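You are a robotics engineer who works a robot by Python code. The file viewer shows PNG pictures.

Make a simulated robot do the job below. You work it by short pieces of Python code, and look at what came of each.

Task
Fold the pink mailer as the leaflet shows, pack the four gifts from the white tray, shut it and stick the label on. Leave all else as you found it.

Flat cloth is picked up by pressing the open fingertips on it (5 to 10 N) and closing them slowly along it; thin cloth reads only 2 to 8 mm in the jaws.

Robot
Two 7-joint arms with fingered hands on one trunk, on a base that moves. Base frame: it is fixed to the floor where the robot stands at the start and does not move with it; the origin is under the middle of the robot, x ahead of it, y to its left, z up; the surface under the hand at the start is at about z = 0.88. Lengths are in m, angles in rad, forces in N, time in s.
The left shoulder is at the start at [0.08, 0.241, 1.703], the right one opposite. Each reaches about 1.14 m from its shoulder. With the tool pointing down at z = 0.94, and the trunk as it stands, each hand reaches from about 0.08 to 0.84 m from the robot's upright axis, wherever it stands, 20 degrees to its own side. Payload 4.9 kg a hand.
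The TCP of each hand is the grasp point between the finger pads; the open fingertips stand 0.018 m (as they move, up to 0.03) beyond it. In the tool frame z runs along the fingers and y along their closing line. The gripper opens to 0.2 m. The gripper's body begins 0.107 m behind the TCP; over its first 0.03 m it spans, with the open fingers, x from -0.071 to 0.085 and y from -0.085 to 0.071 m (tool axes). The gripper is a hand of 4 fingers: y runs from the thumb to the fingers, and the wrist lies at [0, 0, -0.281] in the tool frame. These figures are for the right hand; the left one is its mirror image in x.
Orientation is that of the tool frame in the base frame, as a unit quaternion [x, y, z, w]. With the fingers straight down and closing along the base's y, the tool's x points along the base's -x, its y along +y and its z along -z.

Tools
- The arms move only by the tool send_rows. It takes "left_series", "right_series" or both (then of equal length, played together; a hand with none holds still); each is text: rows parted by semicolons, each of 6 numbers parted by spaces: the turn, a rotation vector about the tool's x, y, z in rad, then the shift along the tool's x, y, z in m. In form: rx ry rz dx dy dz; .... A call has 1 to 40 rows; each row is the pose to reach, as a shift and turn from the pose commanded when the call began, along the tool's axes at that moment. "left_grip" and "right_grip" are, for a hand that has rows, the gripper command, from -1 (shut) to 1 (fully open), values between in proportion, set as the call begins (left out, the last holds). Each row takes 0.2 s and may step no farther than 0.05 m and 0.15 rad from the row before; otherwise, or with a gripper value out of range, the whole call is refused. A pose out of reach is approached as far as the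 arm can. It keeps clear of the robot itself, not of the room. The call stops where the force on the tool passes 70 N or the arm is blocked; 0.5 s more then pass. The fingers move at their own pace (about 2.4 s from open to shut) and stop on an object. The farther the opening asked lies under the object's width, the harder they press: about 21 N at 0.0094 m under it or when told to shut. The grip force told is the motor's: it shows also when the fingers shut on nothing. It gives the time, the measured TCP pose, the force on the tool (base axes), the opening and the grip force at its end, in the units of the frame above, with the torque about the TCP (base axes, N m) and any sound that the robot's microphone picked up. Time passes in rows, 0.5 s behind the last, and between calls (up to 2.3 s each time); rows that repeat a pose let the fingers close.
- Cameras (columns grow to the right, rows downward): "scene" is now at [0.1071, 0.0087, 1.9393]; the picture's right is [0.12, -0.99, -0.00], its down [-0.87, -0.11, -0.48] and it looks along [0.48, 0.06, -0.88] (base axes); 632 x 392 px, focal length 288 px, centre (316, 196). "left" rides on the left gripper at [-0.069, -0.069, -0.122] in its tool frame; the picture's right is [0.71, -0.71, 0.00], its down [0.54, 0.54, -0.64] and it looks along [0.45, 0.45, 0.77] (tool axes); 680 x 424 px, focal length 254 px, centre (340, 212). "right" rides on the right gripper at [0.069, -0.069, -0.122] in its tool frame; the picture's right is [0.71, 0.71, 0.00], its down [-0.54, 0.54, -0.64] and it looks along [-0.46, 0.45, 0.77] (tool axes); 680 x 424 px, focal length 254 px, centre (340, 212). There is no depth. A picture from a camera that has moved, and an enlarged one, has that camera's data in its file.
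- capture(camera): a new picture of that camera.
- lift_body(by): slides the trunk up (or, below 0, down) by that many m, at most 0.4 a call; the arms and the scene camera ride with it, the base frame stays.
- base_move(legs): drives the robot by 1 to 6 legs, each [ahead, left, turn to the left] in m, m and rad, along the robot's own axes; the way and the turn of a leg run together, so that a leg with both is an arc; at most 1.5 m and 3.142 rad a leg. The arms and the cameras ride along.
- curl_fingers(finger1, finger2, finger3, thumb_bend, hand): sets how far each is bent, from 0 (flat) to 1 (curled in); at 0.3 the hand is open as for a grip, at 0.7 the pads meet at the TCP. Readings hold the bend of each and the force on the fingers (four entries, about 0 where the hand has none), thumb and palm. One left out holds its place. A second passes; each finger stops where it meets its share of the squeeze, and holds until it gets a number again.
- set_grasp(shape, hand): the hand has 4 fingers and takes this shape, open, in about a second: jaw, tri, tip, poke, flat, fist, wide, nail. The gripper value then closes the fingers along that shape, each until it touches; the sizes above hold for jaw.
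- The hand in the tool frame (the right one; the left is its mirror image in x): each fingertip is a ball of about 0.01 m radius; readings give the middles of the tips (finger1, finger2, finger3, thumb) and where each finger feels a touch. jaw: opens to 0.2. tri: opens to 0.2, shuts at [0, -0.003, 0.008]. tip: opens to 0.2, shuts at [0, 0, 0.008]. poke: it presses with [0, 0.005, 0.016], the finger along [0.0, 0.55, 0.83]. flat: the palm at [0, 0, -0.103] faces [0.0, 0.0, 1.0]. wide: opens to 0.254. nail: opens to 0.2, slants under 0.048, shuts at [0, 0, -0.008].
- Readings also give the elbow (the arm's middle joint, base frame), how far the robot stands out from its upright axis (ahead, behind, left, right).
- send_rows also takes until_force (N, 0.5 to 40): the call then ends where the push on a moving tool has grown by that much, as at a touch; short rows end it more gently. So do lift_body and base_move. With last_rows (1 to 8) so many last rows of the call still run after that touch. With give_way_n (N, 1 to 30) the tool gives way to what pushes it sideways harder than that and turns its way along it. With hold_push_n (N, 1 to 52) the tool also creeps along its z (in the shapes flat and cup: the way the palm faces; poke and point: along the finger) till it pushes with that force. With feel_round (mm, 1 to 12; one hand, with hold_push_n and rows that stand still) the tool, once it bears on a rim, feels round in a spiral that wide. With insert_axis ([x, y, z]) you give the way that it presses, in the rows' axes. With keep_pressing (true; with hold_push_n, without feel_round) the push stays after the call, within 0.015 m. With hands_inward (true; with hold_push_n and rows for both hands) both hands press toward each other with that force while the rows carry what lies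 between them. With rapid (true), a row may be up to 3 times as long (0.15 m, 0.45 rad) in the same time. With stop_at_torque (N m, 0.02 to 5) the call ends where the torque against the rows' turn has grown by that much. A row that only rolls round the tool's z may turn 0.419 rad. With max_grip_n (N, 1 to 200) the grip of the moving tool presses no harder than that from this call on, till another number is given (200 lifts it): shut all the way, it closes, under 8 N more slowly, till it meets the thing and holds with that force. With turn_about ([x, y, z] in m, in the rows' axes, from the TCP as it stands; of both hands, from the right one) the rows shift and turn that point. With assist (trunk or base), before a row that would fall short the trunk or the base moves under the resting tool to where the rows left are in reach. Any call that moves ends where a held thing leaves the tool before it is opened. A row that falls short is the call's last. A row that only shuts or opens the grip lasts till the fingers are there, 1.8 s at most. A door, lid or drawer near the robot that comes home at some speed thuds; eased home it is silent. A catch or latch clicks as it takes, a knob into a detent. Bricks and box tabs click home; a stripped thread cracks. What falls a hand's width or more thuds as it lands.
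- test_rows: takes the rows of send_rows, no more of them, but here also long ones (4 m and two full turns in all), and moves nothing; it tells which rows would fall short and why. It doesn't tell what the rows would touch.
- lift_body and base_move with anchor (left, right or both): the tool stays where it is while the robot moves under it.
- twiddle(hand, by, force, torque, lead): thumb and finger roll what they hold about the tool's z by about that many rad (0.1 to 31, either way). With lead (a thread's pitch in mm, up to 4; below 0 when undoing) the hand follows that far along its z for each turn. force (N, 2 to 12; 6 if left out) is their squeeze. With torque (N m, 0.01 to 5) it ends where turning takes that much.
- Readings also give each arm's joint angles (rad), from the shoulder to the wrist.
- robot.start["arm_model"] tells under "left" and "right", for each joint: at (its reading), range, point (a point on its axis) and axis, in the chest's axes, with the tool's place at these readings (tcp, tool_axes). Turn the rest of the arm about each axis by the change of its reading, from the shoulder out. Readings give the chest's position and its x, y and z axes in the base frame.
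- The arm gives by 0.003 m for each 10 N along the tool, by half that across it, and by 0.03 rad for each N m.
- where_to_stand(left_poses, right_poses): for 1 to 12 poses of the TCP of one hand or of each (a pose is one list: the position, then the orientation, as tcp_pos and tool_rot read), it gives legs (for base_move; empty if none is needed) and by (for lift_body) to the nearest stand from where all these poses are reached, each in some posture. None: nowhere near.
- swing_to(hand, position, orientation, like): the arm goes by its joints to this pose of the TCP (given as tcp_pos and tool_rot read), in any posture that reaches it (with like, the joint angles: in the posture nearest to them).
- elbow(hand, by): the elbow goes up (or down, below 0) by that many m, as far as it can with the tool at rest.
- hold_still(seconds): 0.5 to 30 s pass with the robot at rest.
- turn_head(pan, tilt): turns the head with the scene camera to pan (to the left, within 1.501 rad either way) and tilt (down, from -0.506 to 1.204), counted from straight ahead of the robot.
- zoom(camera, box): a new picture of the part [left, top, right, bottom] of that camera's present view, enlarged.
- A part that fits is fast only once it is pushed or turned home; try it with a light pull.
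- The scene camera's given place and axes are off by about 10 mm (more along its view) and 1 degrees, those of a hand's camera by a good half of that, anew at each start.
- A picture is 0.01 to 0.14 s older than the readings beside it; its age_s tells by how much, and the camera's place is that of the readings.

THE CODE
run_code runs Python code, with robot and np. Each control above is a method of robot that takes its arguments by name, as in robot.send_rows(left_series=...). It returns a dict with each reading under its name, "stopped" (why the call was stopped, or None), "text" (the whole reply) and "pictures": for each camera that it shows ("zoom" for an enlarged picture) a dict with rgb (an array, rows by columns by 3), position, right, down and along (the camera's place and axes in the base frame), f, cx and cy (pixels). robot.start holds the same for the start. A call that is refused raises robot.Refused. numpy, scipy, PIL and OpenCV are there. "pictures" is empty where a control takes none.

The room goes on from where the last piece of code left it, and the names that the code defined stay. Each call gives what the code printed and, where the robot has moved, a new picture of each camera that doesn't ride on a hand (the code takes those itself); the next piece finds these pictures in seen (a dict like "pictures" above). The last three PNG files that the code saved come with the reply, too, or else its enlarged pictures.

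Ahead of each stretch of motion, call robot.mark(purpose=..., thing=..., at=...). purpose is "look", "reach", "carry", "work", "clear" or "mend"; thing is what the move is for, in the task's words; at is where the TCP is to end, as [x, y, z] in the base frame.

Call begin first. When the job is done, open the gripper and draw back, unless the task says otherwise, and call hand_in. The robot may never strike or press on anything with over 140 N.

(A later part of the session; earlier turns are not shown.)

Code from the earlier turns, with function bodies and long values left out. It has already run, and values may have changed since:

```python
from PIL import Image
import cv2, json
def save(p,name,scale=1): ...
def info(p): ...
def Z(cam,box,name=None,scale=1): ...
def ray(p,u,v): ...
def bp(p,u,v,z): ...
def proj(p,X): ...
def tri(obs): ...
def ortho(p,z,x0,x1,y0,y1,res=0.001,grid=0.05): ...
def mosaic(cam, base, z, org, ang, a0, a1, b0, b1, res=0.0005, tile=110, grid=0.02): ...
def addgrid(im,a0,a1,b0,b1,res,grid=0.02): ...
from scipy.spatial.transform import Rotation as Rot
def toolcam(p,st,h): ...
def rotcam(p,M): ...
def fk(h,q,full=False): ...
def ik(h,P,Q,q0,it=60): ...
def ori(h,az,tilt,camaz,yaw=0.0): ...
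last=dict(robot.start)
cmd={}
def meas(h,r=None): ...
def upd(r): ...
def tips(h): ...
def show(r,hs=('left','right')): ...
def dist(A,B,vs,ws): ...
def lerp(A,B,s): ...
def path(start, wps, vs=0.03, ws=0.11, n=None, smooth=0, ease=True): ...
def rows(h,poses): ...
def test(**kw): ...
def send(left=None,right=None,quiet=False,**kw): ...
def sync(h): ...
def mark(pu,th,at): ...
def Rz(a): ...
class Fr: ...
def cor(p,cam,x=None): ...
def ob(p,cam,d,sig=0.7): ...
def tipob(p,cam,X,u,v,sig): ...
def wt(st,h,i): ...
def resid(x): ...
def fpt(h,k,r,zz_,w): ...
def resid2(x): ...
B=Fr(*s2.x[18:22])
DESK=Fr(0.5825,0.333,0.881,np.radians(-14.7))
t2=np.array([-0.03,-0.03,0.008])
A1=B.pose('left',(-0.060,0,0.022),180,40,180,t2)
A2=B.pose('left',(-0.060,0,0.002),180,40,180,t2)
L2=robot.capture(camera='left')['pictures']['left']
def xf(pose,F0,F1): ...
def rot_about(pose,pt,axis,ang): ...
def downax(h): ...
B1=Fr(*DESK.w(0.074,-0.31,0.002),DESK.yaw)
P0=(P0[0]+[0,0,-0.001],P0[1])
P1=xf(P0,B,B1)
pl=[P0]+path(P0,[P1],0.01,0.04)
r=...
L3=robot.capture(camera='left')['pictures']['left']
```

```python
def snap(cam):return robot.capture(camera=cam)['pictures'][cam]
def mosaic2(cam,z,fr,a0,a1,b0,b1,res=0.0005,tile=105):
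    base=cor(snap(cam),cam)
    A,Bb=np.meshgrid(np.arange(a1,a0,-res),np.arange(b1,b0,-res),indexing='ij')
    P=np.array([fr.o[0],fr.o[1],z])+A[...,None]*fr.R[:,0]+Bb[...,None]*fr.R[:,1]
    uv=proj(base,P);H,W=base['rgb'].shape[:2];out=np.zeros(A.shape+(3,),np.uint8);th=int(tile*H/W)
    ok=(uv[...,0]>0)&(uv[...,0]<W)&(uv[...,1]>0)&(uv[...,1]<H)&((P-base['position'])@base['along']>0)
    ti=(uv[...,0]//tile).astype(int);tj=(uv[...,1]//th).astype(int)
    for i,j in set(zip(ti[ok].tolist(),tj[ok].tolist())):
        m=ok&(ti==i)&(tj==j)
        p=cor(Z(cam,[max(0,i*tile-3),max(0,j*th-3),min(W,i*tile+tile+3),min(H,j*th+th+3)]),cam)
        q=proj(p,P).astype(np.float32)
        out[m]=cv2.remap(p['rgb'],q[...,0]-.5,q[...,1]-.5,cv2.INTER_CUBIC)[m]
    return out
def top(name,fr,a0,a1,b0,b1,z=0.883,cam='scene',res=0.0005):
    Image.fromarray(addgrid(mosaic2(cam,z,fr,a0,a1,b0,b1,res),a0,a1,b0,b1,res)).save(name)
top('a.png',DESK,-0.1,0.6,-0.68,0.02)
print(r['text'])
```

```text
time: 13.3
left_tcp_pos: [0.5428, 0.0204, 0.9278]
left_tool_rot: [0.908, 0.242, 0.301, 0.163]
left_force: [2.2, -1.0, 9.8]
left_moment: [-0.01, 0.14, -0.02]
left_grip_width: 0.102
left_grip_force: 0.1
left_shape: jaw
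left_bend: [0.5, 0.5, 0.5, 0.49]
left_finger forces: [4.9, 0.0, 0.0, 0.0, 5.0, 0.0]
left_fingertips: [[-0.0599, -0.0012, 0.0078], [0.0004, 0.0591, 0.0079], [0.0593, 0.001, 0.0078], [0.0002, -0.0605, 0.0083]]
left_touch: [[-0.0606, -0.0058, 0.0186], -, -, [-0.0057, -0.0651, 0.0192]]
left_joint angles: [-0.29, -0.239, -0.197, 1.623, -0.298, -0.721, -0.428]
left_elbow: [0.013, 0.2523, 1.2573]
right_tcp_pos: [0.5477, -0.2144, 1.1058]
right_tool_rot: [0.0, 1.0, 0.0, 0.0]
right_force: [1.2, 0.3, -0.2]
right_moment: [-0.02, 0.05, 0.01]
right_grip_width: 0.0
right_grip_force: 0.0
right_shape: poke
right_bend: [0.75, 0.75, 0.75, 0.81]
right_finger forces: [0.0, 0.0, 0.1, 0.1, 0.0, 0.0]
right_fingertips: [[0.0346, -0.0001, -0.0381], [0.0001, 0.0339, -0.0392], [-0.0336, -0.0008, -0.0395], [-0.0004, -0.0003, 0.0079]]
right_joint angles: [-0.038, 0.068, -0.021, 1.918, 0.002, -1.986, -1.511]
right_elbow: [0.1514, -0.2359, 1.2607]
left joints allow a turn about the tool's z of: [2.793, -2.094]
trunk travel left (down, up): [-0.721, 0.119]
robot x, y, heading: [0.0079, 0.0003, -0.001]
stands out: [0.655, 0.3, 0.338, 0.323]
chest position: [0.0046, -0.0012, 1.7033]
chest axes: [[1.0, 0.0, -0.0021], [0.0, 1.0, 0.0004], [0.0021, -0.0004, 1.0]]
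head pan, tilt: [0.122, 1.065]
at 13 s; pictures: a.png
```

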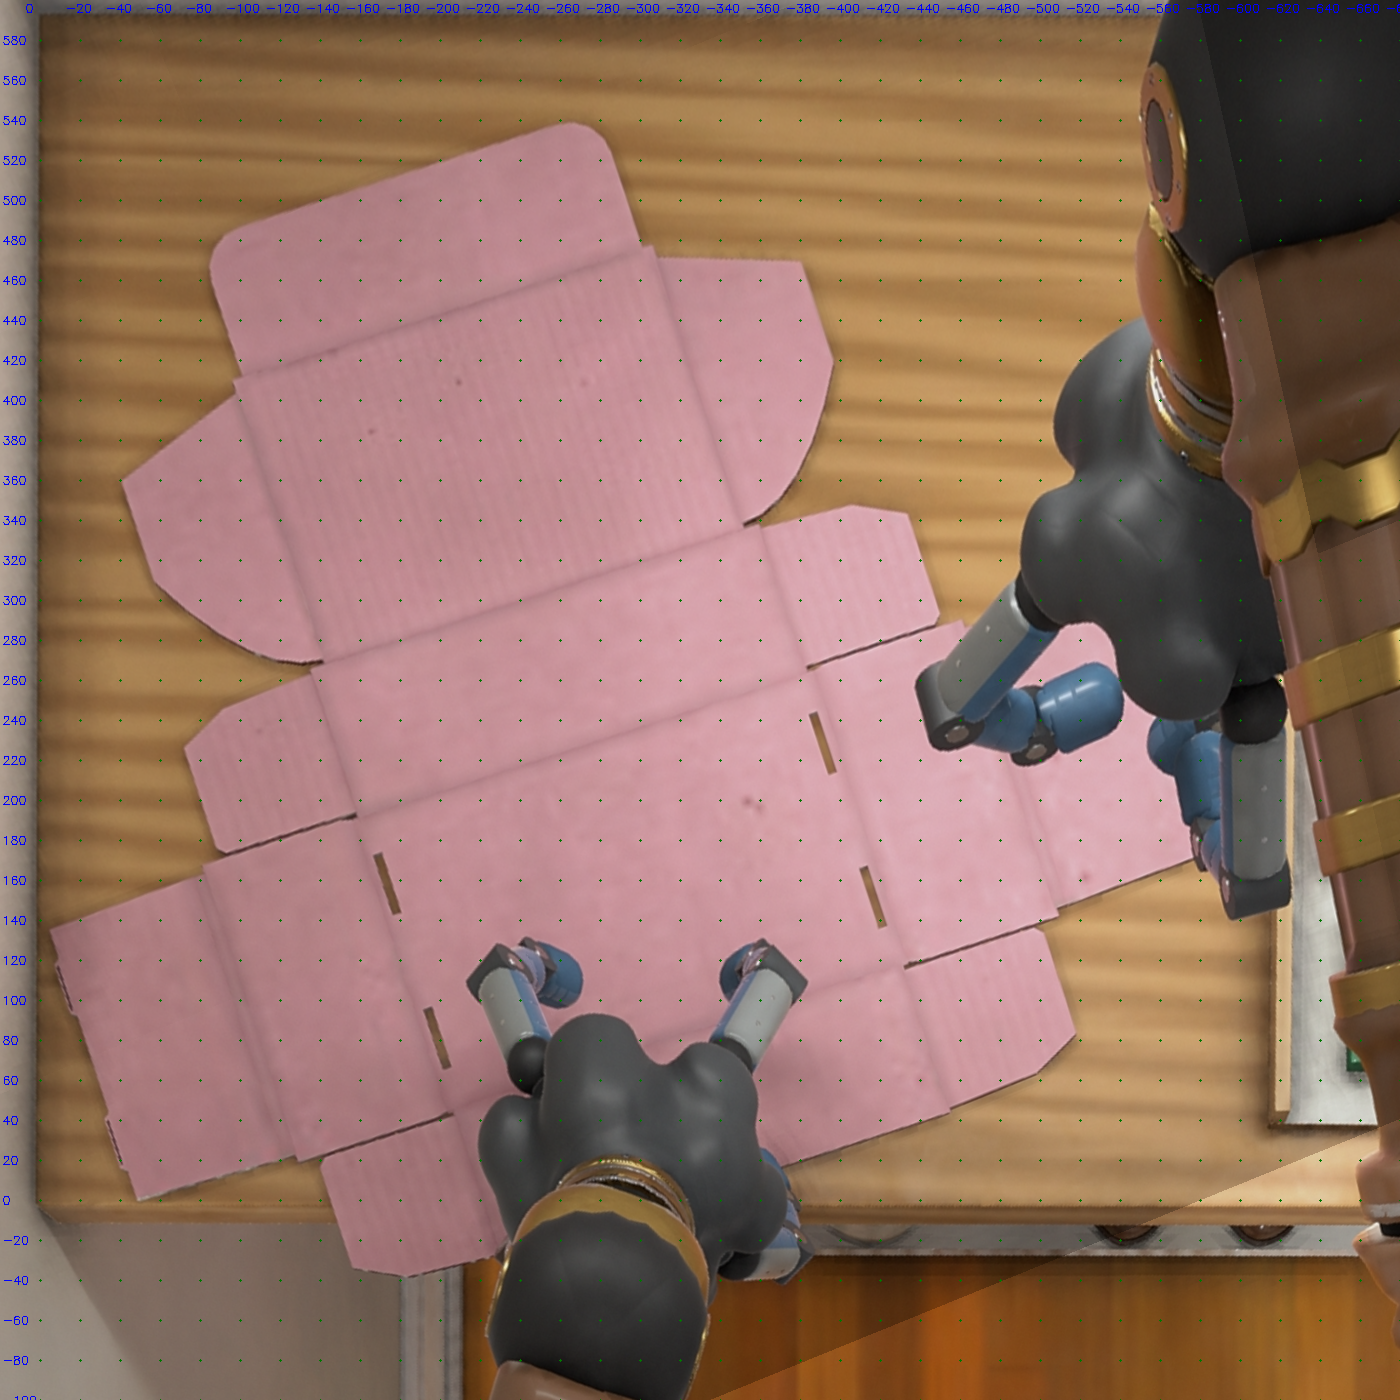

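```python
from scipy.spatial import cKDTree
from matplotlib.path import Path as MPath
HA,HB,HW=0.0765,0.119,0.0785
def panels(A):
    # fold angles in degrees; returns name -> (origin, e1 (away from hinge), e2 (along hinge), polygon in (e1,e2))
    g=lambda k:np.radians(A.get(k,0));P={};zv=np.array([0,0,1.])
    def fold(d,n,t):return d*np.cos(t)+n*np.sin(t),n*np.cos(t)-d*np.sin(t)
    ea=np.array([1.,0,0]);eb=np.array([0,1.,0]);o=np.array([0,0,-0.00075])
    P['base']=(o,ea,eb,[(-HA,-HB),(HA,-HB),(HA,HB),(-HA,HB)])
    for nm,sg in(('F',-1),('B',1)):
        d,n=fold(sg*ea,zv,g(nm));h=o+sg*HA*ea
        P[nm]=(h,d,eb,[(0,-.1175),(HW,-.1175),(HW,.1175),(0,.1175)])
        for sn,s_ in(('L',1),('R',-1)):
            e,_=fold(s_*eb,n,g(nm+sn))
            P[nm+sn]=(h+s_*.1175*eb,e,d,[(0,.003),(.069,.003),(.073,.007),(.073,.060),(.049,.0725),(0,.0755)])
        if nm=='B':
            h2=h+HW*d;d2,n2=fold(d,n,g('lid'))
            P['lid']=(h2,d2,eb,[(0,-.110),(.150,-.110),(.150,.110),(0,.110)])
            for sn,s_ in(('L',1),('R',-1)):
                e,_=fold(s_*eb,n2,g('D'+sn))
                P['D'+sn]=(h2+s_*.110*eb,e,d2,[(0,.002),(.02,.007),(.034,.017),(.05,.034),(.07,.066),(.07,.12),(0,.143)])
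            d3,n3=fold(d2,n2,g('T'))
            P['T']=(h2+.150*d2,d3,eb,[(0,-.106),(.055,-.106),(.068,-.099),(.073,-.087),(.073,.087),(.068,.099),(.055,.106),(0,.106)])
    for sn,s_ in(('L',1),('R',-1)):
        d,n=fold(s_*eb,zv,g(sn+'O'));h=o+s_*HB*eb
        P[sn+'O']=(h,d,ea,[(0,-.078),(.081,-.078),(.081,.078),(0,.078)])
        d1,n1=fold(d,n,g(sn+'I')/2);d2,n2=fold(d,n,g(sn+'I'))
        P[sn+'I']=(h+.081*d+.006*d1,d2,ea,[(0,-.074),(.077,-.0715),(.077,.0715),(0,.074)])
    return P
def outline(pn):o,e1,e2,pg=pn;pg=np.array(pg);return o+pg[:,:1]*e1+pg[:,1:]*e2
def pdist(pn,X):
    o,e1,e2,pg=pn;pg=np.array(pg);Y=X-o;uv=np.c_[Y@e1,Y@e2];w=Y@np.cross(e1,e2)
    a=pg;b=np.roll(pg,-1,0);ab=b-a
    t=np.clip(((uv[:,None]-a)*ab).sum(-1)/(ab*ab).sum(-1),0,1)
    de=np.linalg.norm(uv[:,None]-a-t[...,None]*ab,axis=-1).min(1)
    de[MPath(pg).contains_points(uv)]=0
    return np.hypot(de,w)-0.00075
def finger_pts(kind,r=0.01):
    if kind=='hook':J=[(.055,-.135),(.091,-.060),(.063,-.034),(.033,-.038)]
    elif kind=='poke':J=[(.055,-.135),(.036,-.054),(.016,-.019),(0,.008)]
    else:
        rm=np.interp(r,[.01,.035,.06,.085,.11],[.050,.070,.083,.091,.094]);zm=np.interp(r,[.01,.06,.11],[-.051,-.055,-.059])
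        rd=np.interp(r,[.01,.06,.11],[.027,.073,.108])
        J=[(.055,-.135),(rm,zm),(rd,-.018),(r,.008)]
    out=[]
    for (p,q),rad in zip(zip(J[:-1],J[1:]),(.0135,.012,.012)):
        for t in np.linspace(0,1,9 if rad>.013 else 5):out.append((p[0]+(q[0]-p[0])*t,p[1]+(q[1]-p[1])*t,rad))
    return np.array(out)
def hand_spheres(h,shape,r=0.01):
    sx=1 if h=='right' else -1;S=[];rs=r if np.ndim(r) else [r]*4
    for i,d in enumerate(((sx,0),(0,1),(-sx,0),(0,-1))):
        f=finger_pts(('poke' if i==3 else 'hook') if shape=='poke' else 'jaw',rs[i])
        S.append(np.c_[f[:,0]*d[0],f[:,0]*d[1],f[:,1],f[:,2]])
    b=[(0.042*np.cos(t),0.042*np.sin(t),z_,0.028) for t in np.arange(8)*np.pi/4 for z_ in(-.135,-.16)]+[(0,0,-.145,.042),(0,0,-.2,.04),(0,0,-.24,.04),(0,0,-.29,.045),(0,0,-.351,.055)]
    b+=[(sx*.069,-.069,-.126,.017),(sx*.058,-.058,-.145,.012)]
    return np.vstack(S+[np.array(b)])
def clear(h,pose,shape,fr,A,r=0.01,skip_tip=0.0,thr=0.02):
    S=hand_spheres(h,shape,r);X=pose[0]+S[:,:3]@pose[1].T;Y=fr.l(X);m=S[:,2]<0.009-skip_tip;o={}
    for k,pn in panels(A).items():
        d=(pdist(pn,Y)-S[:,3])[m].min()
        if d<thr:o[k]=round(d*1000)
    D=DESK.l(X);dv=np.maximum(-D[:,0],0);dz=np.maximum(np.maximum(D[:,2],-0.03-D[:,2]),0)
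    for k,d in(('desk',(np.hypot(dv,dz)-S[:,3])[m].min()),('lwall',(-D[:,1]-S[:,3]).min()),('rwall',(1.10+D[:,1]-S[:,3]).min()),
        ('shelf',(np.hypot(np.maximum(0.19-D[:,0],0),np.maximum(0.50-D[:,2],0))-S[:,3]).min()),
        ('tray',(np.hypot(np.hypot(np.maximum(D[:,1]+0.613,0),np.maximum(0.03-D[:,0],0)),np.maximum(D[:,2]-0.03,0))-S[:,3]).min())):
        if d<thr:o[k]=round(d*1000)
    return o
def overlay(p,cam,fr,A,name,scale=2,hands=()):
    q=cor(p,cam);im=cv2.resize(p['rgb'],None,fx=scale,fy=scale,interpolation=cv2.INTER_CUBIC)
    for k,pn in panels(A).items():
        O=fr.w(outline(pn));O=np.vstack([np.linspace(O[i],O[(i+1)%len(O)],8) for i in range(len(O))])
        ok=(O-q['position'])@q['along']>0.02;uv=proj(q,O)*scale
        for i in range(len(O)-1):
            if ok[i] and ok[i+1] and np.abs(uv[i:i+2]).max()<1e4:cv2.line(im,tuple(np.round(uv[i]).astype(int).tolist()),tuple(np.round(uv[i+1]).astype(int).tolist()),(0,200,0),1,cv2.LINE_AA)
    for h,shape,r_ in hands:
        S=hand_spheres(h,shape,r_);P,R=meas(h);X=P+S[:,:3]@R.T
        for x,rad in zip(X,S[:,3]):
            dd=(x-q['position'])@q['along']
            if dd>0.03:u=proj(q,x)*scale;cv2.circle(im,(int(u[0]),int(u[1])),int(scale*q['f']*rad/dd),(255,255,0),1)
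    Image.fromarray(im).save(name)
B=Fr(*DESK.w(0.1548,-0.2945,0.0015),DESK.yaw+np.radians(17.9))
pz=Z('scene',[250,120,440,270]);overlay(pz,'scene',B,{},'a.png',2,[('left','jaw',0.06),('right','poke',0)])
overlay(L3,'left',B,{},'b.png',2,[('left','jaw',0.06)])
# back wall study: blank at its goal
G=Fr(*DESK.w(0.033,-0.31,0.0015),DESK.yaw)
def on_panel(A,k,s1,s2,off):
    o,e1,e2,_=panels(A)[k];n=np.cross(e1,e2)
    return o+s1*e1+s2*e2+off*n
for shape,t,off,rolls in(('poke',(0,0,.008),-.013,range(0,360,45)),('jaw',(0,0,.008),-.02,(0,45,90,135,180))):
    for th in(30,60,90,120):
        best=[]
        for az in range(-120,-29,15):
          for tl in(45,55,65,75):
            for ca in rolls:
                A={'B':th};p=on_panel(A,'B',0.05,-0.105,off)
                c=clear('right',G.pose('right',p,az,tl,az+ca,t),shape,G,A,skip_tip=0.02,thr=0.05)
                e=c.pop('BR',50);c.pop('B',0)
                best.append((min(list(c.values())+[15])+min(e,0)*0.3,az,tl,ca,e,c))
        best.sort(key=lambda x:-x[0]);print(shape,th,best[:3])
```

```text
Traceback (most recent call last):
  File "code19", line 3, in <module>
    from matplotlib.path import Path as MPath
ModuleNotFoundError: No module named 'matplotlib'
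at 13 s; pictures: none, as the robot has not moved
```

```python
HA,HB,HW=0.0765,0.119,0.0785
def panels(A):
    g=lambda k:np.radians(A.get(k,0));P={};zv=np.array([0,0,1.])
    def fold(d,n,t):return d*np.cos(t)+n*np.sin(t),n*np.cos(t)-d*np.sin(t)
    ea=np.array([1.,0,0]);eb=np.array([0,1.,0]);o=np.array([0,0,-0.00075])
    P['base']=(o,ea,eb,[(-HA,-HB),(HA,-HB),(HA,HB),(-HA,HB)],zv)
    for nm,sg in(('F',-1),('B',1)):
        d,n=fold(sg*ea,zv,g(nm));h=o+sg*HA*ea
        P[nm]=(h,d,eb,[(0,-.1175),(HW,-.1175),(HW,.1175),(0,.1175)],n)
        for sn,s_ in(('L',1),('R',-1)):
            e,ne=fold(s_*eb,n,g(nm+sn))
            P[nm+sn]=(h+s_*.1175*eb,e,d,[(0,.003),(.069,.003),(.073,.007),(.073,.060),(.049,.0725),(0,.0755)],ne)
        if nm=='B':
            h2=h+HW*d;d2,n2=fold(d,n,g('lid'))
            P['lid']=(h2,d2,eb,[(0,-.110),(.150,-.110),(.150,.110),(0,.110)],n2)
            for sn,s_ in(('L',1),('R',-1)):
                e,ne=fold(s_*eb,n2,g('D'+sn))
                P['D'+sn]=(h2+s_*.110*eb,e,d2,[(0,.002),(.02,.007),(.034,.017),(.05,.034),(.07,.066),(.07,.12),(0,.143)],ne)
            d3,n3=fold(d2,n2,g('T'))
            P['T']=(h2+.150*d2,d3,eb,[(0,-.106),(.055,-.106),(.068,-.099),(.073,-.087),(.073,.087),(.068,.099),(.055,.106),(0,.106)],n3)
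    for sn,s_ in(('L',1),('R',-1)):
        d,n=fold(s_*eb,zv,g(sn+'O'));h=o+s_*HB*eb
        P[sn+'O']=(h,d,ea,[(0,-.078),(.081,-.078),(.081,.078),(0,.078)],n)
        d1,n1=fold(d,n,g(sn+'I')/2);d2,n2=fold(d,n,g(sn+'I'))
        P[sn+'I']=(h+.081*d+.006*d1,d2,ea,[(0,-.074),(.077,-.0715),(.077,.0715),(0,.074)],n2)
    return P
def outline(pn):o,e1,e2,pg,n=pn;pg=np.array(pg);return o+pg[:,:1]*e1+pg[:,1:]*e2
def pdist(pn,X):
    o,e1,e2,pg,n=pn;a=np.array(pg);Y=X-o;uv=np.c_[Y@e1,Y@e2];w=Y@n
    ab=np.roll(a,-1,0)-a;d=uv[:,None]-a
    t=np.clip((d*ab).sum(-1)/(ab*ab).sum(-1),0,1)
    de=np.linalg.norm(d-t[...,None]*ab,axis=-1).min(1)
    de[((ab[:,0]*d[...,1]-ab[:,1]*d[...,0])>=0).all(1)]=0
    return np.hypot(de,w)-0.00075
def finger_pts(kind,r=0.01):
    if kind=='hook':J=[(.055,-.135),(.091,-.060),(.063,-.034),(.033,-.038)]
    elif kind=='poke':J=[(.055,-.135),(.036,-.054),(.016,-.019),(0,.008)]
    else:
        rm=np.interp(r,[.01,.035,.06,.085,.11],[.050,.070,.083,.091,.094]);zm=np.interp(r,[.01,.06,.11],[-.051,-.055,-.059])
        rd=np.interp(r,[.01,.06,.11],[.027,.073,.108])
        J=[(.055,-.135),(rm,zm),(rd,-.018),(r,.008)]
    out=[]
    for (p,q),rad in zip(zip(J[:-1],J[1:]),(.0135,.012,.012)):
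        for t in np.linspace(0,1,9 if rad>.013 else 5):out.append((p[0]+(q[0]-p[0])*t,p[1]+(q[1]-p[1])*t,rad))
    return np.array(out)
_hs={}
def hand_spheres(h,shape,r=0.01):
    key=(h,shape,str(r))
    if key in _hs:return _hs[key]
    sx=1 if h=='right' else -1;S=[];rs=r if np.ndim(r) else [r]*4
    for i,d in enumerate(((sx,0),(0,1),(-sx,0),(0,-1))):
        f=finger_pts(('poke' if i==3 else 'hook') if shape=='poke' else 'jaw',rs[i])
        S.append(np.c_[f[:,0]*d[0],f[:,0]*d[1],f[:,1],f[:,2]])
    b=[(0.042*np.cos(t),0.042*np.sin(t),z_,0.028) for t in np.arange(8)*np.pi/4 for z_ in(-.135,-.16)]+[(0,0,-.145,.042),(0,0,-.2,.04),(0,0,-.24,.04),(0,0,-.29,.045),(0,0,-.351,.055)]
    b+=[(sx*.069,-.069,-.126,.017),(sx*.058,-.058,-.145,.012)]
    _hs[key]=np.vstack(S+[np.array(b)]);return _hs[key]
def clear(h,pose,shape,fr,A,r=0.01,skip_tip=0.0,thr=0.02):
    S=hand_spheres(h,shape,r);X=pose[0]+S[:,:3]@pose[1].T;Y=fr.l(X);m=S[:,2]<0.009-skip_tip;o={}
    for k,pn in panels(A).items():
        d=(pdist(pn,Y)-S[:,3])[m].min()
        if d<thr:o[k]=round(d*1000)
    D=DESK.l(X);dv=np.maximum(-D[:,0],0);dz=np.maximum(np.maximum(D[:,2],-0.03-D[:,2]),0)
    for k,d in(('desk',(np.hypot(dv,dz)-S[:,3])[m].min()),('lwall',(-D[:,1]-S[:,3]).min()),('rwall',(1.10+D[:,1]-S[:,3]).min()),
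        ('shelf',(np.hypot(np.maximum(0.19-D[:,0],0),np.maximum(0.50-D[:,2],0))-S[:,3]).min()),
        ('tray',(np.hypot(np.hypot(np.maximum(D[:,1]+0.613,0),np.maximum(0.03-D[:,0],0)),np.maximum(D[:,2]-0.03,0))-S[:,3]).min())):
        if d<thr:o[k]=round(d*1000)
    return o
def overlay(p,cam,fr,A,name,scale=2,hands=()):
    q=cor(p,cam);im=cv2.resize(p['rgb'],None,fx=scale,fy=scale,interpolation=cv2.INTER_CUBIC)
    for k,pn in panels(A).items():
        O=fr.w(outline(pn));O=np.vstack([np.linspace(O[i],O[(i+1)%len(O)],8) for i in range(len(O))])
        ok=(O-q['position'])@q['along']>0.02;uv=proj(q,O)*scale
        for i in range(len(O)-1):
            if ok[i] and ok[i+1] and np.abs(uv[i:i+2]).max()<1e4:cv2.line(im,tuple(np.round(uv[i]).astype(int).tolist()),tuple(np.round(uv[i+1]).astype(int).tolist()),(0,200,0),1,cv2.LINE_AA)
    for h,shape,r_ in hands:
        S=hand_spheres(h,shape,r_);P,R=meas(h);X=P+S[:,:3]@R.T
        for x,rad in zip(X,S[:,3]):
            dd=(x-q['position'])@q['along']
            if dd>0.03:u=proj(q,x)*scale;cv2.circle(im,(int(u[0]),int(u[1])),int(scale*q['f']*rad/dd),(255,255,0),1)
    Image.fromarray(im).save(name)
B=Fr(*DESK.w(0.1548,-0.2945,0.0015),DESK.yaw+np.radians(17.9))
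pz=Z('scene',[250,120,440,270]);overlay(pz,'scene',B,{},'a.png',2,[('left','jaw',0.06),('right','poke',0)])
overlay(L3,'left',B,{},'b.png',2,[('left','jaw',0.06)])
G=Fr(*DESK.w(0.033,-0.31,0.0015),DESK.yaw)
def on_panel(A,k,s1,s2,off):
    o,e1,e2,_,n=panels(A)[k]
    return o+s1*e1+s2*e2+off*n
for shape,t,off,rolls in(('poke',(0,0,.008),-.013,range(0,360,45)),('jaw',(0,0,.008),-.02,(0,45,90,135,180))):
    for th in(35,60,90,120):
        best=[]
        for az in range(-120,-29,15):
          for tl in(45,55,65,75):
            for ca in rolls:
                A={'B':th};p=on_panel(A,'B',0.055,-0.105,off)
                c=clear('right',G.pose('right',p,az,tl,az+ca,t),shape,G,A,skip_tip=0.02,thr=0.05)
                e=c.pop('BR',50);c.pop('B',0)
                best.append((round(min(list(c.values())+[15])+min(e,0)*0.3,1),az,tl,ca,e,{k:v for k,v in c.items() if v<15}))
        best.sort(key=lambda x:-x[0]);print(shape,th,best[:3])
```

```text
poke 35 [(1.7, -120, 55, 315, -11, {'DR': 5, 'desk': 11}), (-1.0, -120, 45, 180, -10, {'base': 13, 'lid': 9, 'DR': 2, 'RO': 6, 'desk': 8}), (-1.0, -120, 45, 270, -10, {'lid': 9, 'DR': 2, 'desk': 8})]
poke 60 [(7.4, -120, 65, 315, -12, {'DR': 11}), (2.7, -120, 55, 315, -11, {'lid': 10, 'DR': 6}), (1.4, -105, 55, 315, -12, {'lid': 8, 'DR': 5})]
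poke 90 [(12.0, -30, 65, 180, 9, {'lid': 12, 'DR': 12, 'desk': 13}), (10.0, -30, 65, 315, 3, {'lid': 10, 'DR': 10}), (8.0, -45, 65, 180, 5, {'lid': 9, 'DR': 8, 'desk': 13})]
poke 120 [(15.0, -45, 45, 225, 9, {}), (15.0, -45, 55, 180, 3, {}), (15.0, -45, 55, 315, 4, {})]
jaw 35 [(-7.4, -105, 55, 45, -8, {'lid': -4, 'DR': -2, 'desk': -5}), (-7.4, -105, 55, 135, -8, {'lid': -4, 'DR': -2, 'desk': -5}), (-8.3, -120, 55, 45, -11, {'lid': -4, 'DR': -2, 'RO': 4, 'RI': 14, 'desk': -5})]
jaw 60 [(2.0, -30, 75, 90, 1, {'lid': 9, 'DR': 2, 'desk': 6}), (2.0, -30, 75, 180, 1, {'lid': 9, 'DR': 2, 'desk': 6}), (-0.6, -75, 75, 90, -12, {'lid': 5, 'DR': 3, 'desk': 6, 'tray': 5})]
jaw 90 [(14.0, -30, 65, 45, 11, {'lid': 14, 'DR': 14}), (14.0, -30, 65, 135, 11, {'lid': 14, 'DR': 14}), (13.0, -45, 65, 45, 4, {'lid': 13, 'DR': 13})]
jaw 120 [(15.0, -45, 55, 45, 9, {}), (15.0, -45, 55, 135, 9, {}), (15.0, -45, 65, 45, 8, {})]
at 13 s; pictures: a.png, b.png
```

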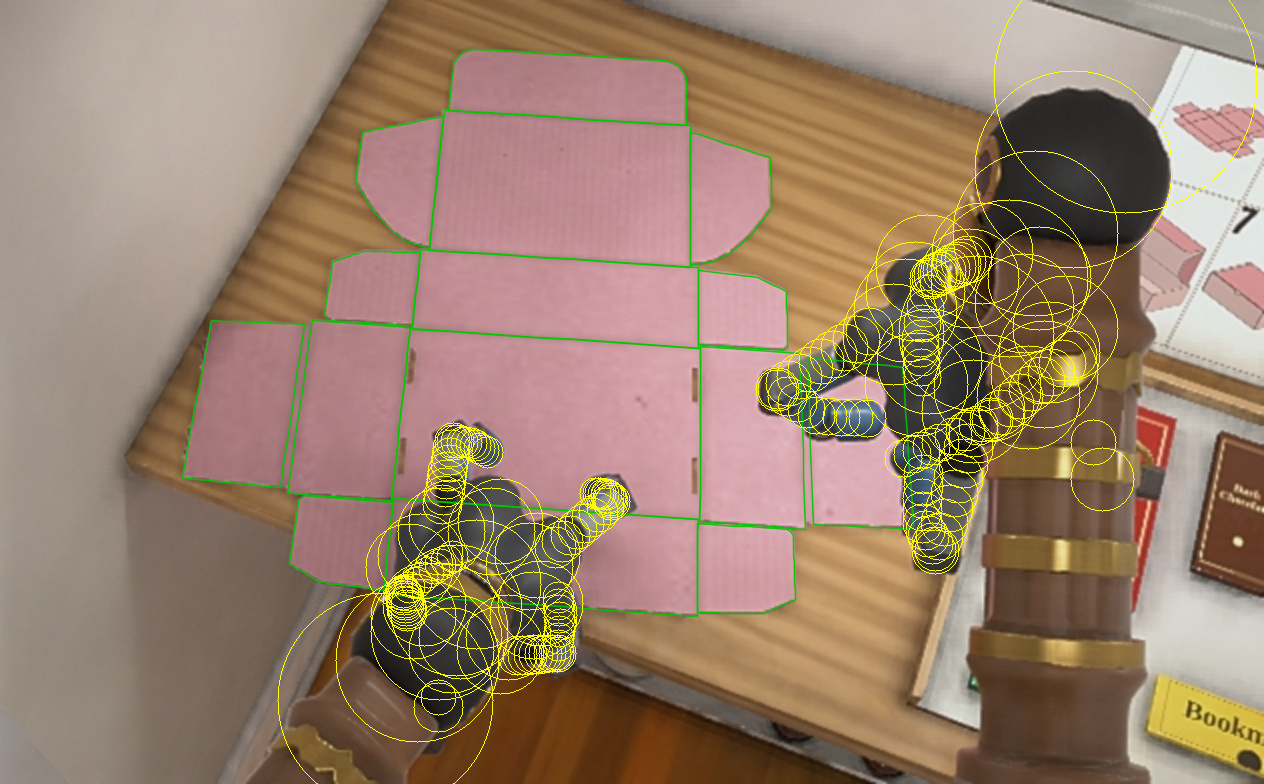

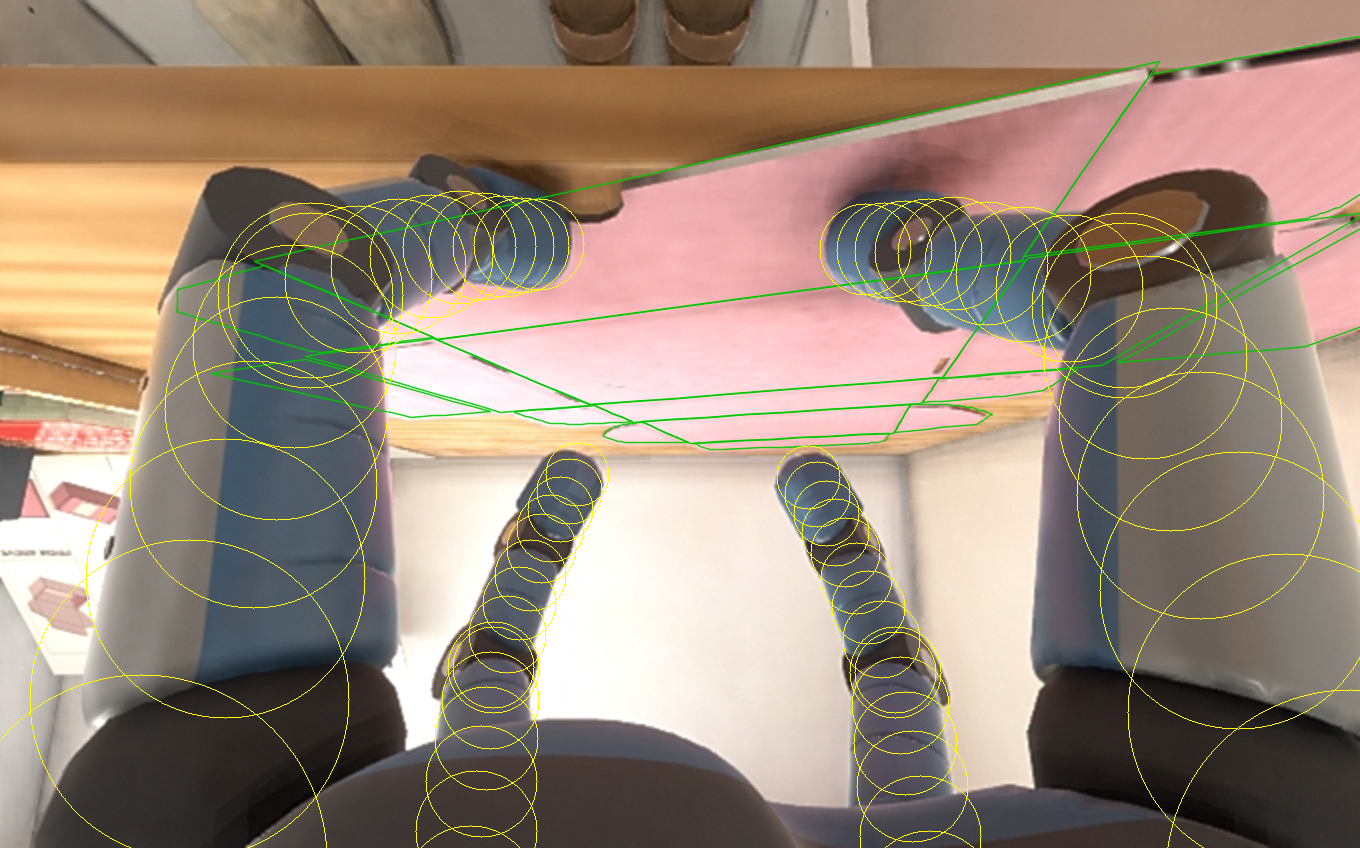

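```python
_old=hand_spheres
def hand_spheres(h,shape,r=0.01):
    S=_old(h,shape,r);S=S[S[:,2]>-0.35].copy();S[np.isclose(S[:,2],-.29),2]=-0.281;return S
TP=np.array([0,0,0.008])
def lowest(h,R,shape='jaw',r=0.01):
    # tool-frame middle of the lowest fingertip(s)
    T=np.array([[r,0,.008],[0,r,.008],[-r,0,.008],[0,-r,.008]]);z=T@R[2];return T[z<z.min()+0.001].mean(0)
RL=ori('left',-140,25,-140,DESK.yaw);tl_=lowest('left',RL)
RR=ori('right',-120,15,-165,DESK.yaw)
def at(fr,p,R,t):return fr.w(np.array(p,float))-R@t,R
hl=at(B,(0.073+0.024,0.225,0.03),RL,tl_);hr=at(B,(0.073+0.02,-0.245,0.03),RR,TP)
for h,P,sh in(('left',hl,'jaw'),('right',hr,'poke')):
    print(h,DESK.l(P[0]).round(3),clear(h,(P[0]-[0,0,0.019],P[1]),sh,B,{},thr=0.07))
el=at(G,(0.073+0.010,0.225,0.011),RL,tl_);er=at(G,(0.073+0.006,-0.245,0.011),RR,TP)
print(clear('left',el,'jaw',G,{},thr=0.07),clear('right',er,'poke',G,{},thr=0.07))
up=(cmd['left'][0]+[0,0,0.035],cmd['left'][1]);hl2=(hl[0]+[0,0,0.01],hl[1])
pl=path(cmd['left'],[up,lerp(up,hl2,0.5),hl],0.025,0.1,smooth=2)
pr=path(cmd['right'],[(hr[0]+[0,0,0.10],hr[1])],n=len(pl))
for P in pl:print(clear('left',P,'jaw',B,{},0.035,thr=0.03),end=' ')
test(left=pl,right=pr)
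```

```text
left [ 0.18  -0.049  0.042] {'base': 62, 'B': 64, 'BL': 15, 'LO': 14, 'LI': 9, 'desk': 0, 'lwall': 1}
right [ 0.318 -0.501  0.039] {'BR': 43, 'RO': 36, 'RI': 11, 'desk': 0, 'tray': 58}
{'base': 56, 'B': 58, 'BL': 15, 'LO': 10, 'LI': 0, 'desk': 0, 'lwall': 36} {'BR': 43, 'RO': 34, 'RI': 1, 'desk': 0, 'tray': 17}
{'F': 25, 'desk': 27} {} {} {} {} {} {} {} {'LO': 30} {'base': 27, 'LO': 26, 'desk': 28} {'base': 29, 'LO': 23, 'LI': 26, 'desk': 24} {'LO': 19, 'LI': 19, 'desk': 21} {'BL': 20, 'LO': 16, 'LI': 16, 'desk': 17, 'lwall': 14} {'BL': 13, 'LO': 13, 'LI': 13, 'desk': 14, 'lwall': -4} {'BL': 11, 'LO': 14, 'LI': 11, 'desk': 12, 'lwall': -17} every row is in reach
left fingertips at the last pose, as now bent (base frame): [[0.728, 0.187, 0.892], [0.797, 0.22, 0.927], [0.761, 0.296, 0.927], [0.691, 0.264, 0.892]]
right fingertips at the last pose, as now bent (base frame): [[0.729, -0.214, 1.058], [0.777, -0.215, 1.068], [0.778, -0.263, 1.059], [0.763, -0.23, 1.014]]
at 13 s; pictures: scene
```

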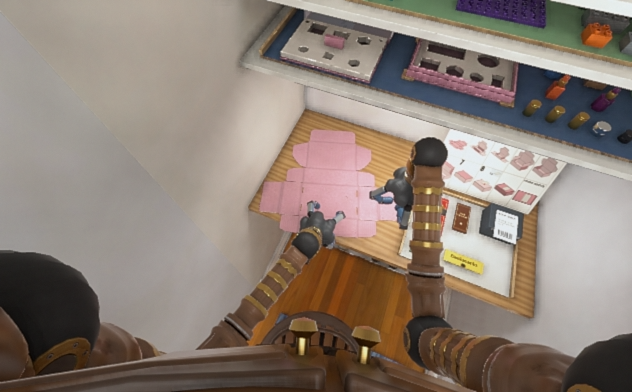

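```python
RL=ori('left',-110,30,-155,DESK.yaw);tl_=lowest('left',RL);print(tl_)
hl=at(B,(0.073+0.024,0.215,0.03),RL,tl_)
print(clear('left',(hl[0]-[0,0,0.019],hl[1]),'jaw',B,{},thr=0.07))
up=(cmd['left'][0]+[0,0,0.035],cmd['left'][1]);hl2=(hl[0]+[0,0,0.02],hl[1])
pl=path(cmd['left'],[up,lerp(up,hl2,0.5),hl],0.024,0.09,smooth=2)
pr=path(cmd['right'],[(hr[0]+[0,0,0.10],hr[1])],n=len(pl))
cl=[clear('left',P,'jaw',B,{},0.01,thr=0.1).get('lwall',100) for P in pl];print(len(pl),cl)
assert min(cl)>20
mark('reach','pink mailer',hl[0])
r=send(left=pl,right=pr,left_grip=-1.0)
mark('reach','pink mailer',hr[0])
r=upd(robot.lift_body(by=-0.10,anchor='left'));sync('left');sync('right');show(r)
print(r['left_fingertips'],B.l(tips('left')).round(4),B.l(tips('right')).round(4))
L4=snap('left');overlay(L4,'left',B,{},'a.png');R4=snap('right');overlay(R4,'right',B,{},'b.png')
```

```text
[-0.01   0.     0.008]
{'base': 48, 'B': 52, 'BL': 10, 'LO': 9, 'LI': 11, 'desk': 0, 'lwall': 25}
16 [100, 100, 100, 100, 100, 100, 100, 100, 100, 100, 100, 87, 70, 52, 37, 25]
t 17.6 stopped: None
  | left joints allow a turn about the tool's z of: [2.967, -3.316]
  | right joints allow a turn about the tool's z of: [4.887, -2.269]
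  left tcp [0.7412, 0.2341, 0.9173] F [0.5, -0.1, 0.6] M [0.01, 0.0, 0.0] w 0.0 ff [0.0, 0.0, 0.0, 0.0, 0.0, 0.1] q [-0.157, 0.361, -0.084, 0.977, -0.497, -1.176, -0.209] elb [0.2739, 0.211, 1.2994] dcmd [-3.8  1.3 -7.1]
  right tcp [0.7623, -0.2314, 1.0214] F [-0.5, -0.2, -0.5] M [0.02, 0.01, -0.01] w 0.0 ff [0.0, 0.0, 0.0, 0.0, 0.0, 0.0] q [-0.021, 0.401, 0.131, 1.241, 0.148, -1.471, -0.895] elb [0.2933, -0.2399, 1.3093] dcmd [-0.3  0.6  1.2]
t 19.7 stopped: None
  left tcp [0.7401, 0.2328, 0.9191] F [0.4, 0.8, 0.1] M [0.0, 0.0, 0.01] w 0.0 ff [0.1, 0.0, 0.0, 0.0, 0.1, 0.0] q [-0.154, 0.305, -0.077, 1.306, -0.466, -1.415, -0.347] elb [0.2508, 0.2118, 1.1908] dcmd [0. 0. 0.]
  right tcp [0.7615, -0.2312, 0.9217] F [0.3, 0.4, 0.1] M [-0.02, -0.02, 0.03] w 0.0 ff [0.0, 0.2, 0.1, 0.1, 0.1, 0.0] q [-0.026, 0.403, 0.136, 1.243, 0.147, -1.475, -0.897] elb [0.2927, -0.2448, 1.2096] dcmd [0. 0. 0.]
[[-0.0097, -0.0005, 0.0091], [-0.0004, 0.0075, 0.0093], [0.0106, 0.0001, 0.0086], [-0.0005, -0.0093, 0.0076]] [[0.0922 0.2162 0.0239]
 [0.1035 0.2177 0.0284]
 [0.1034 0.2295 0.0344]
 [0.0897 0.2273 0.0297]] [[ 0.0599 -0.2264  0.0759]
 [ 0.1072 -0.2301  0.0858]
 [ 0.1048 -0.2777  0.0772]
 [ 0.092  -0.2446  0.0315]]
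at 20 s; pictures: scene, a.png, b.png
```

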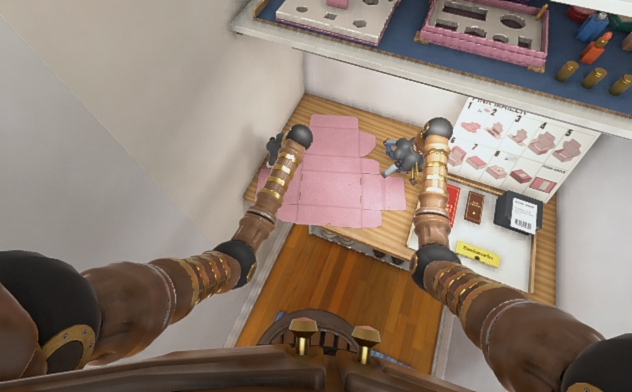

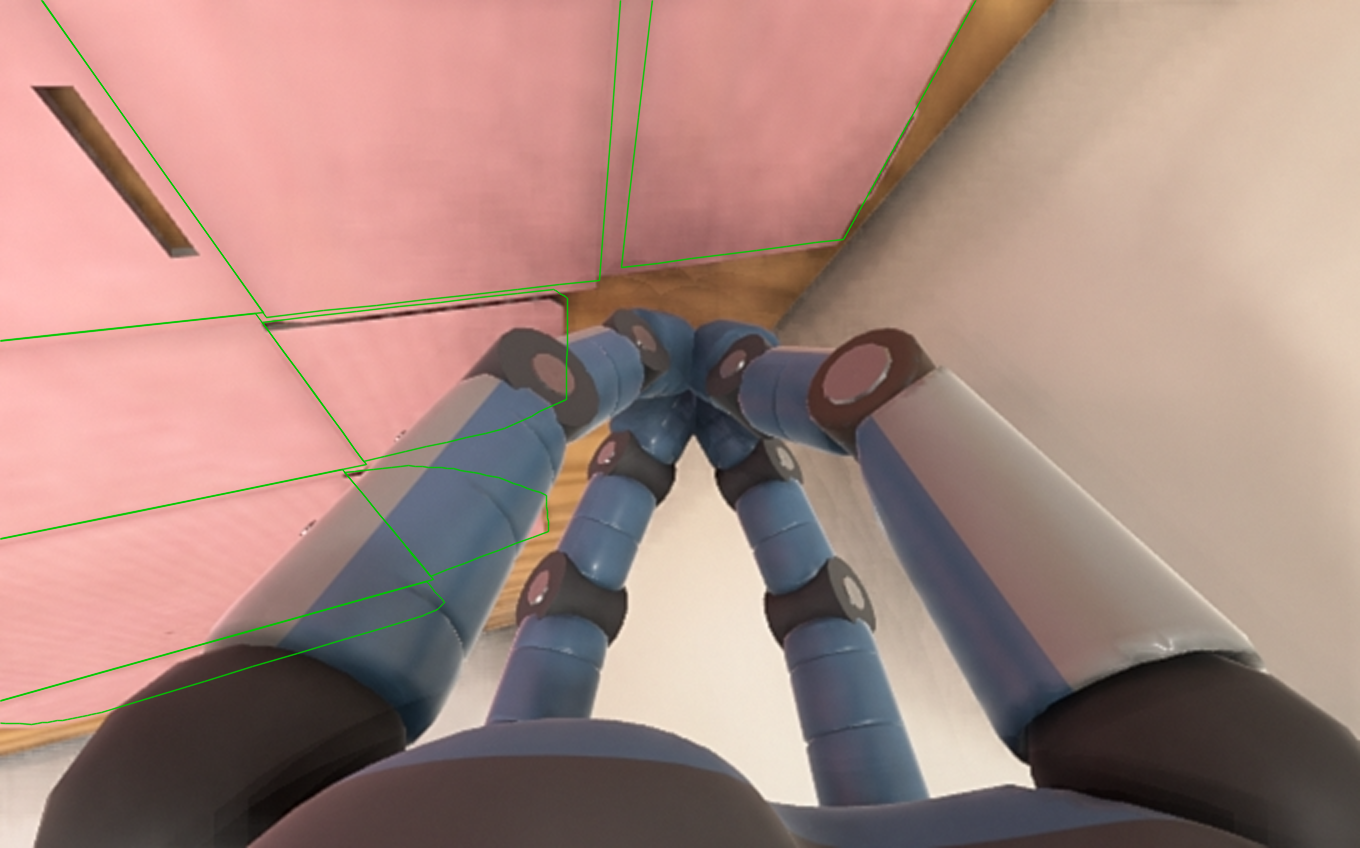

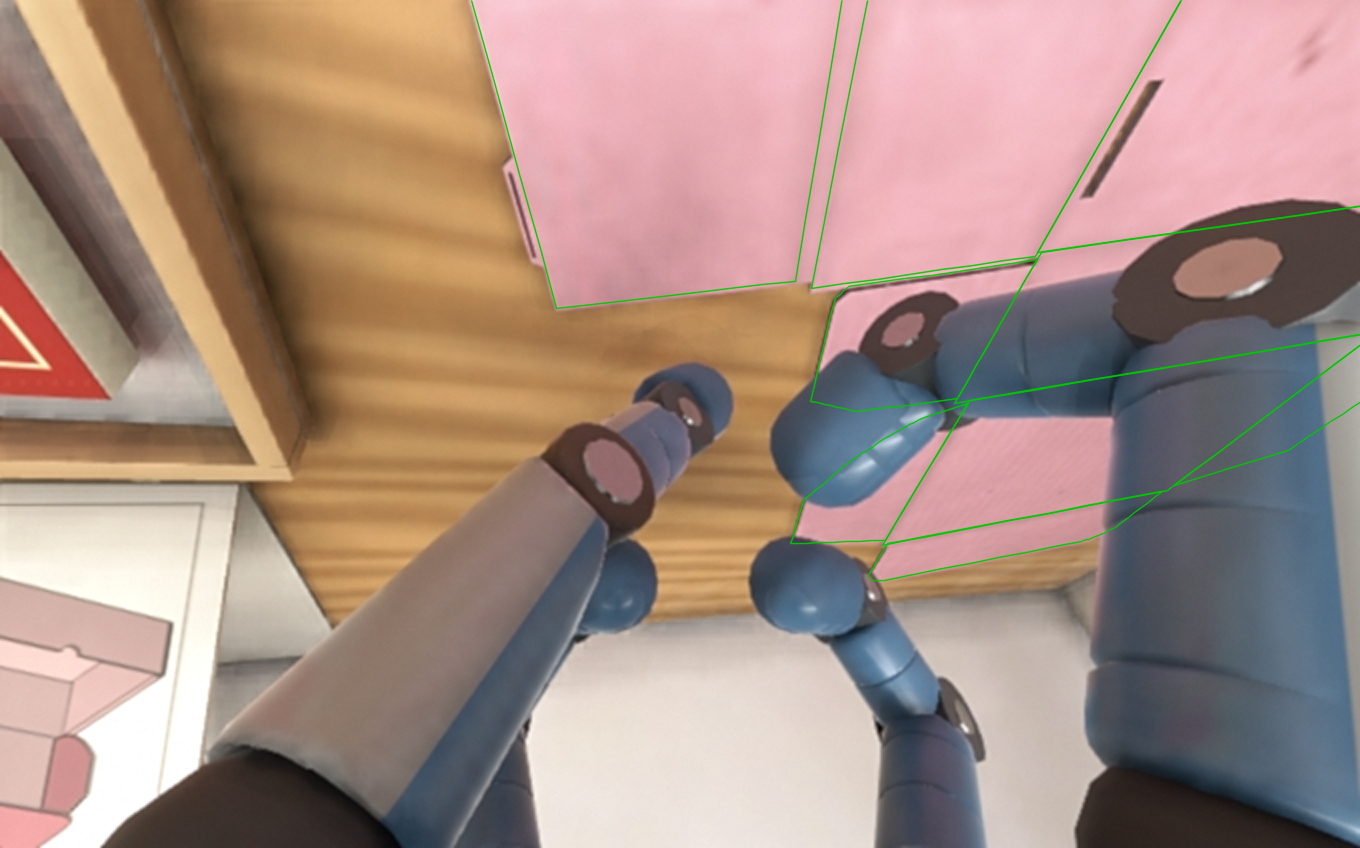

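```python
S2=snap('scene');stS2=dict(last)
lf=Z('scene',[435,88,610,205],'a.png',2)
lf2=Z('scene',[440,135,500,175],'b.png',2)
tr=Z('scene',[400,165,560,305],'c.png',2)
```

```text
at 20 s; pictures: a.png, b.png, c.png
```

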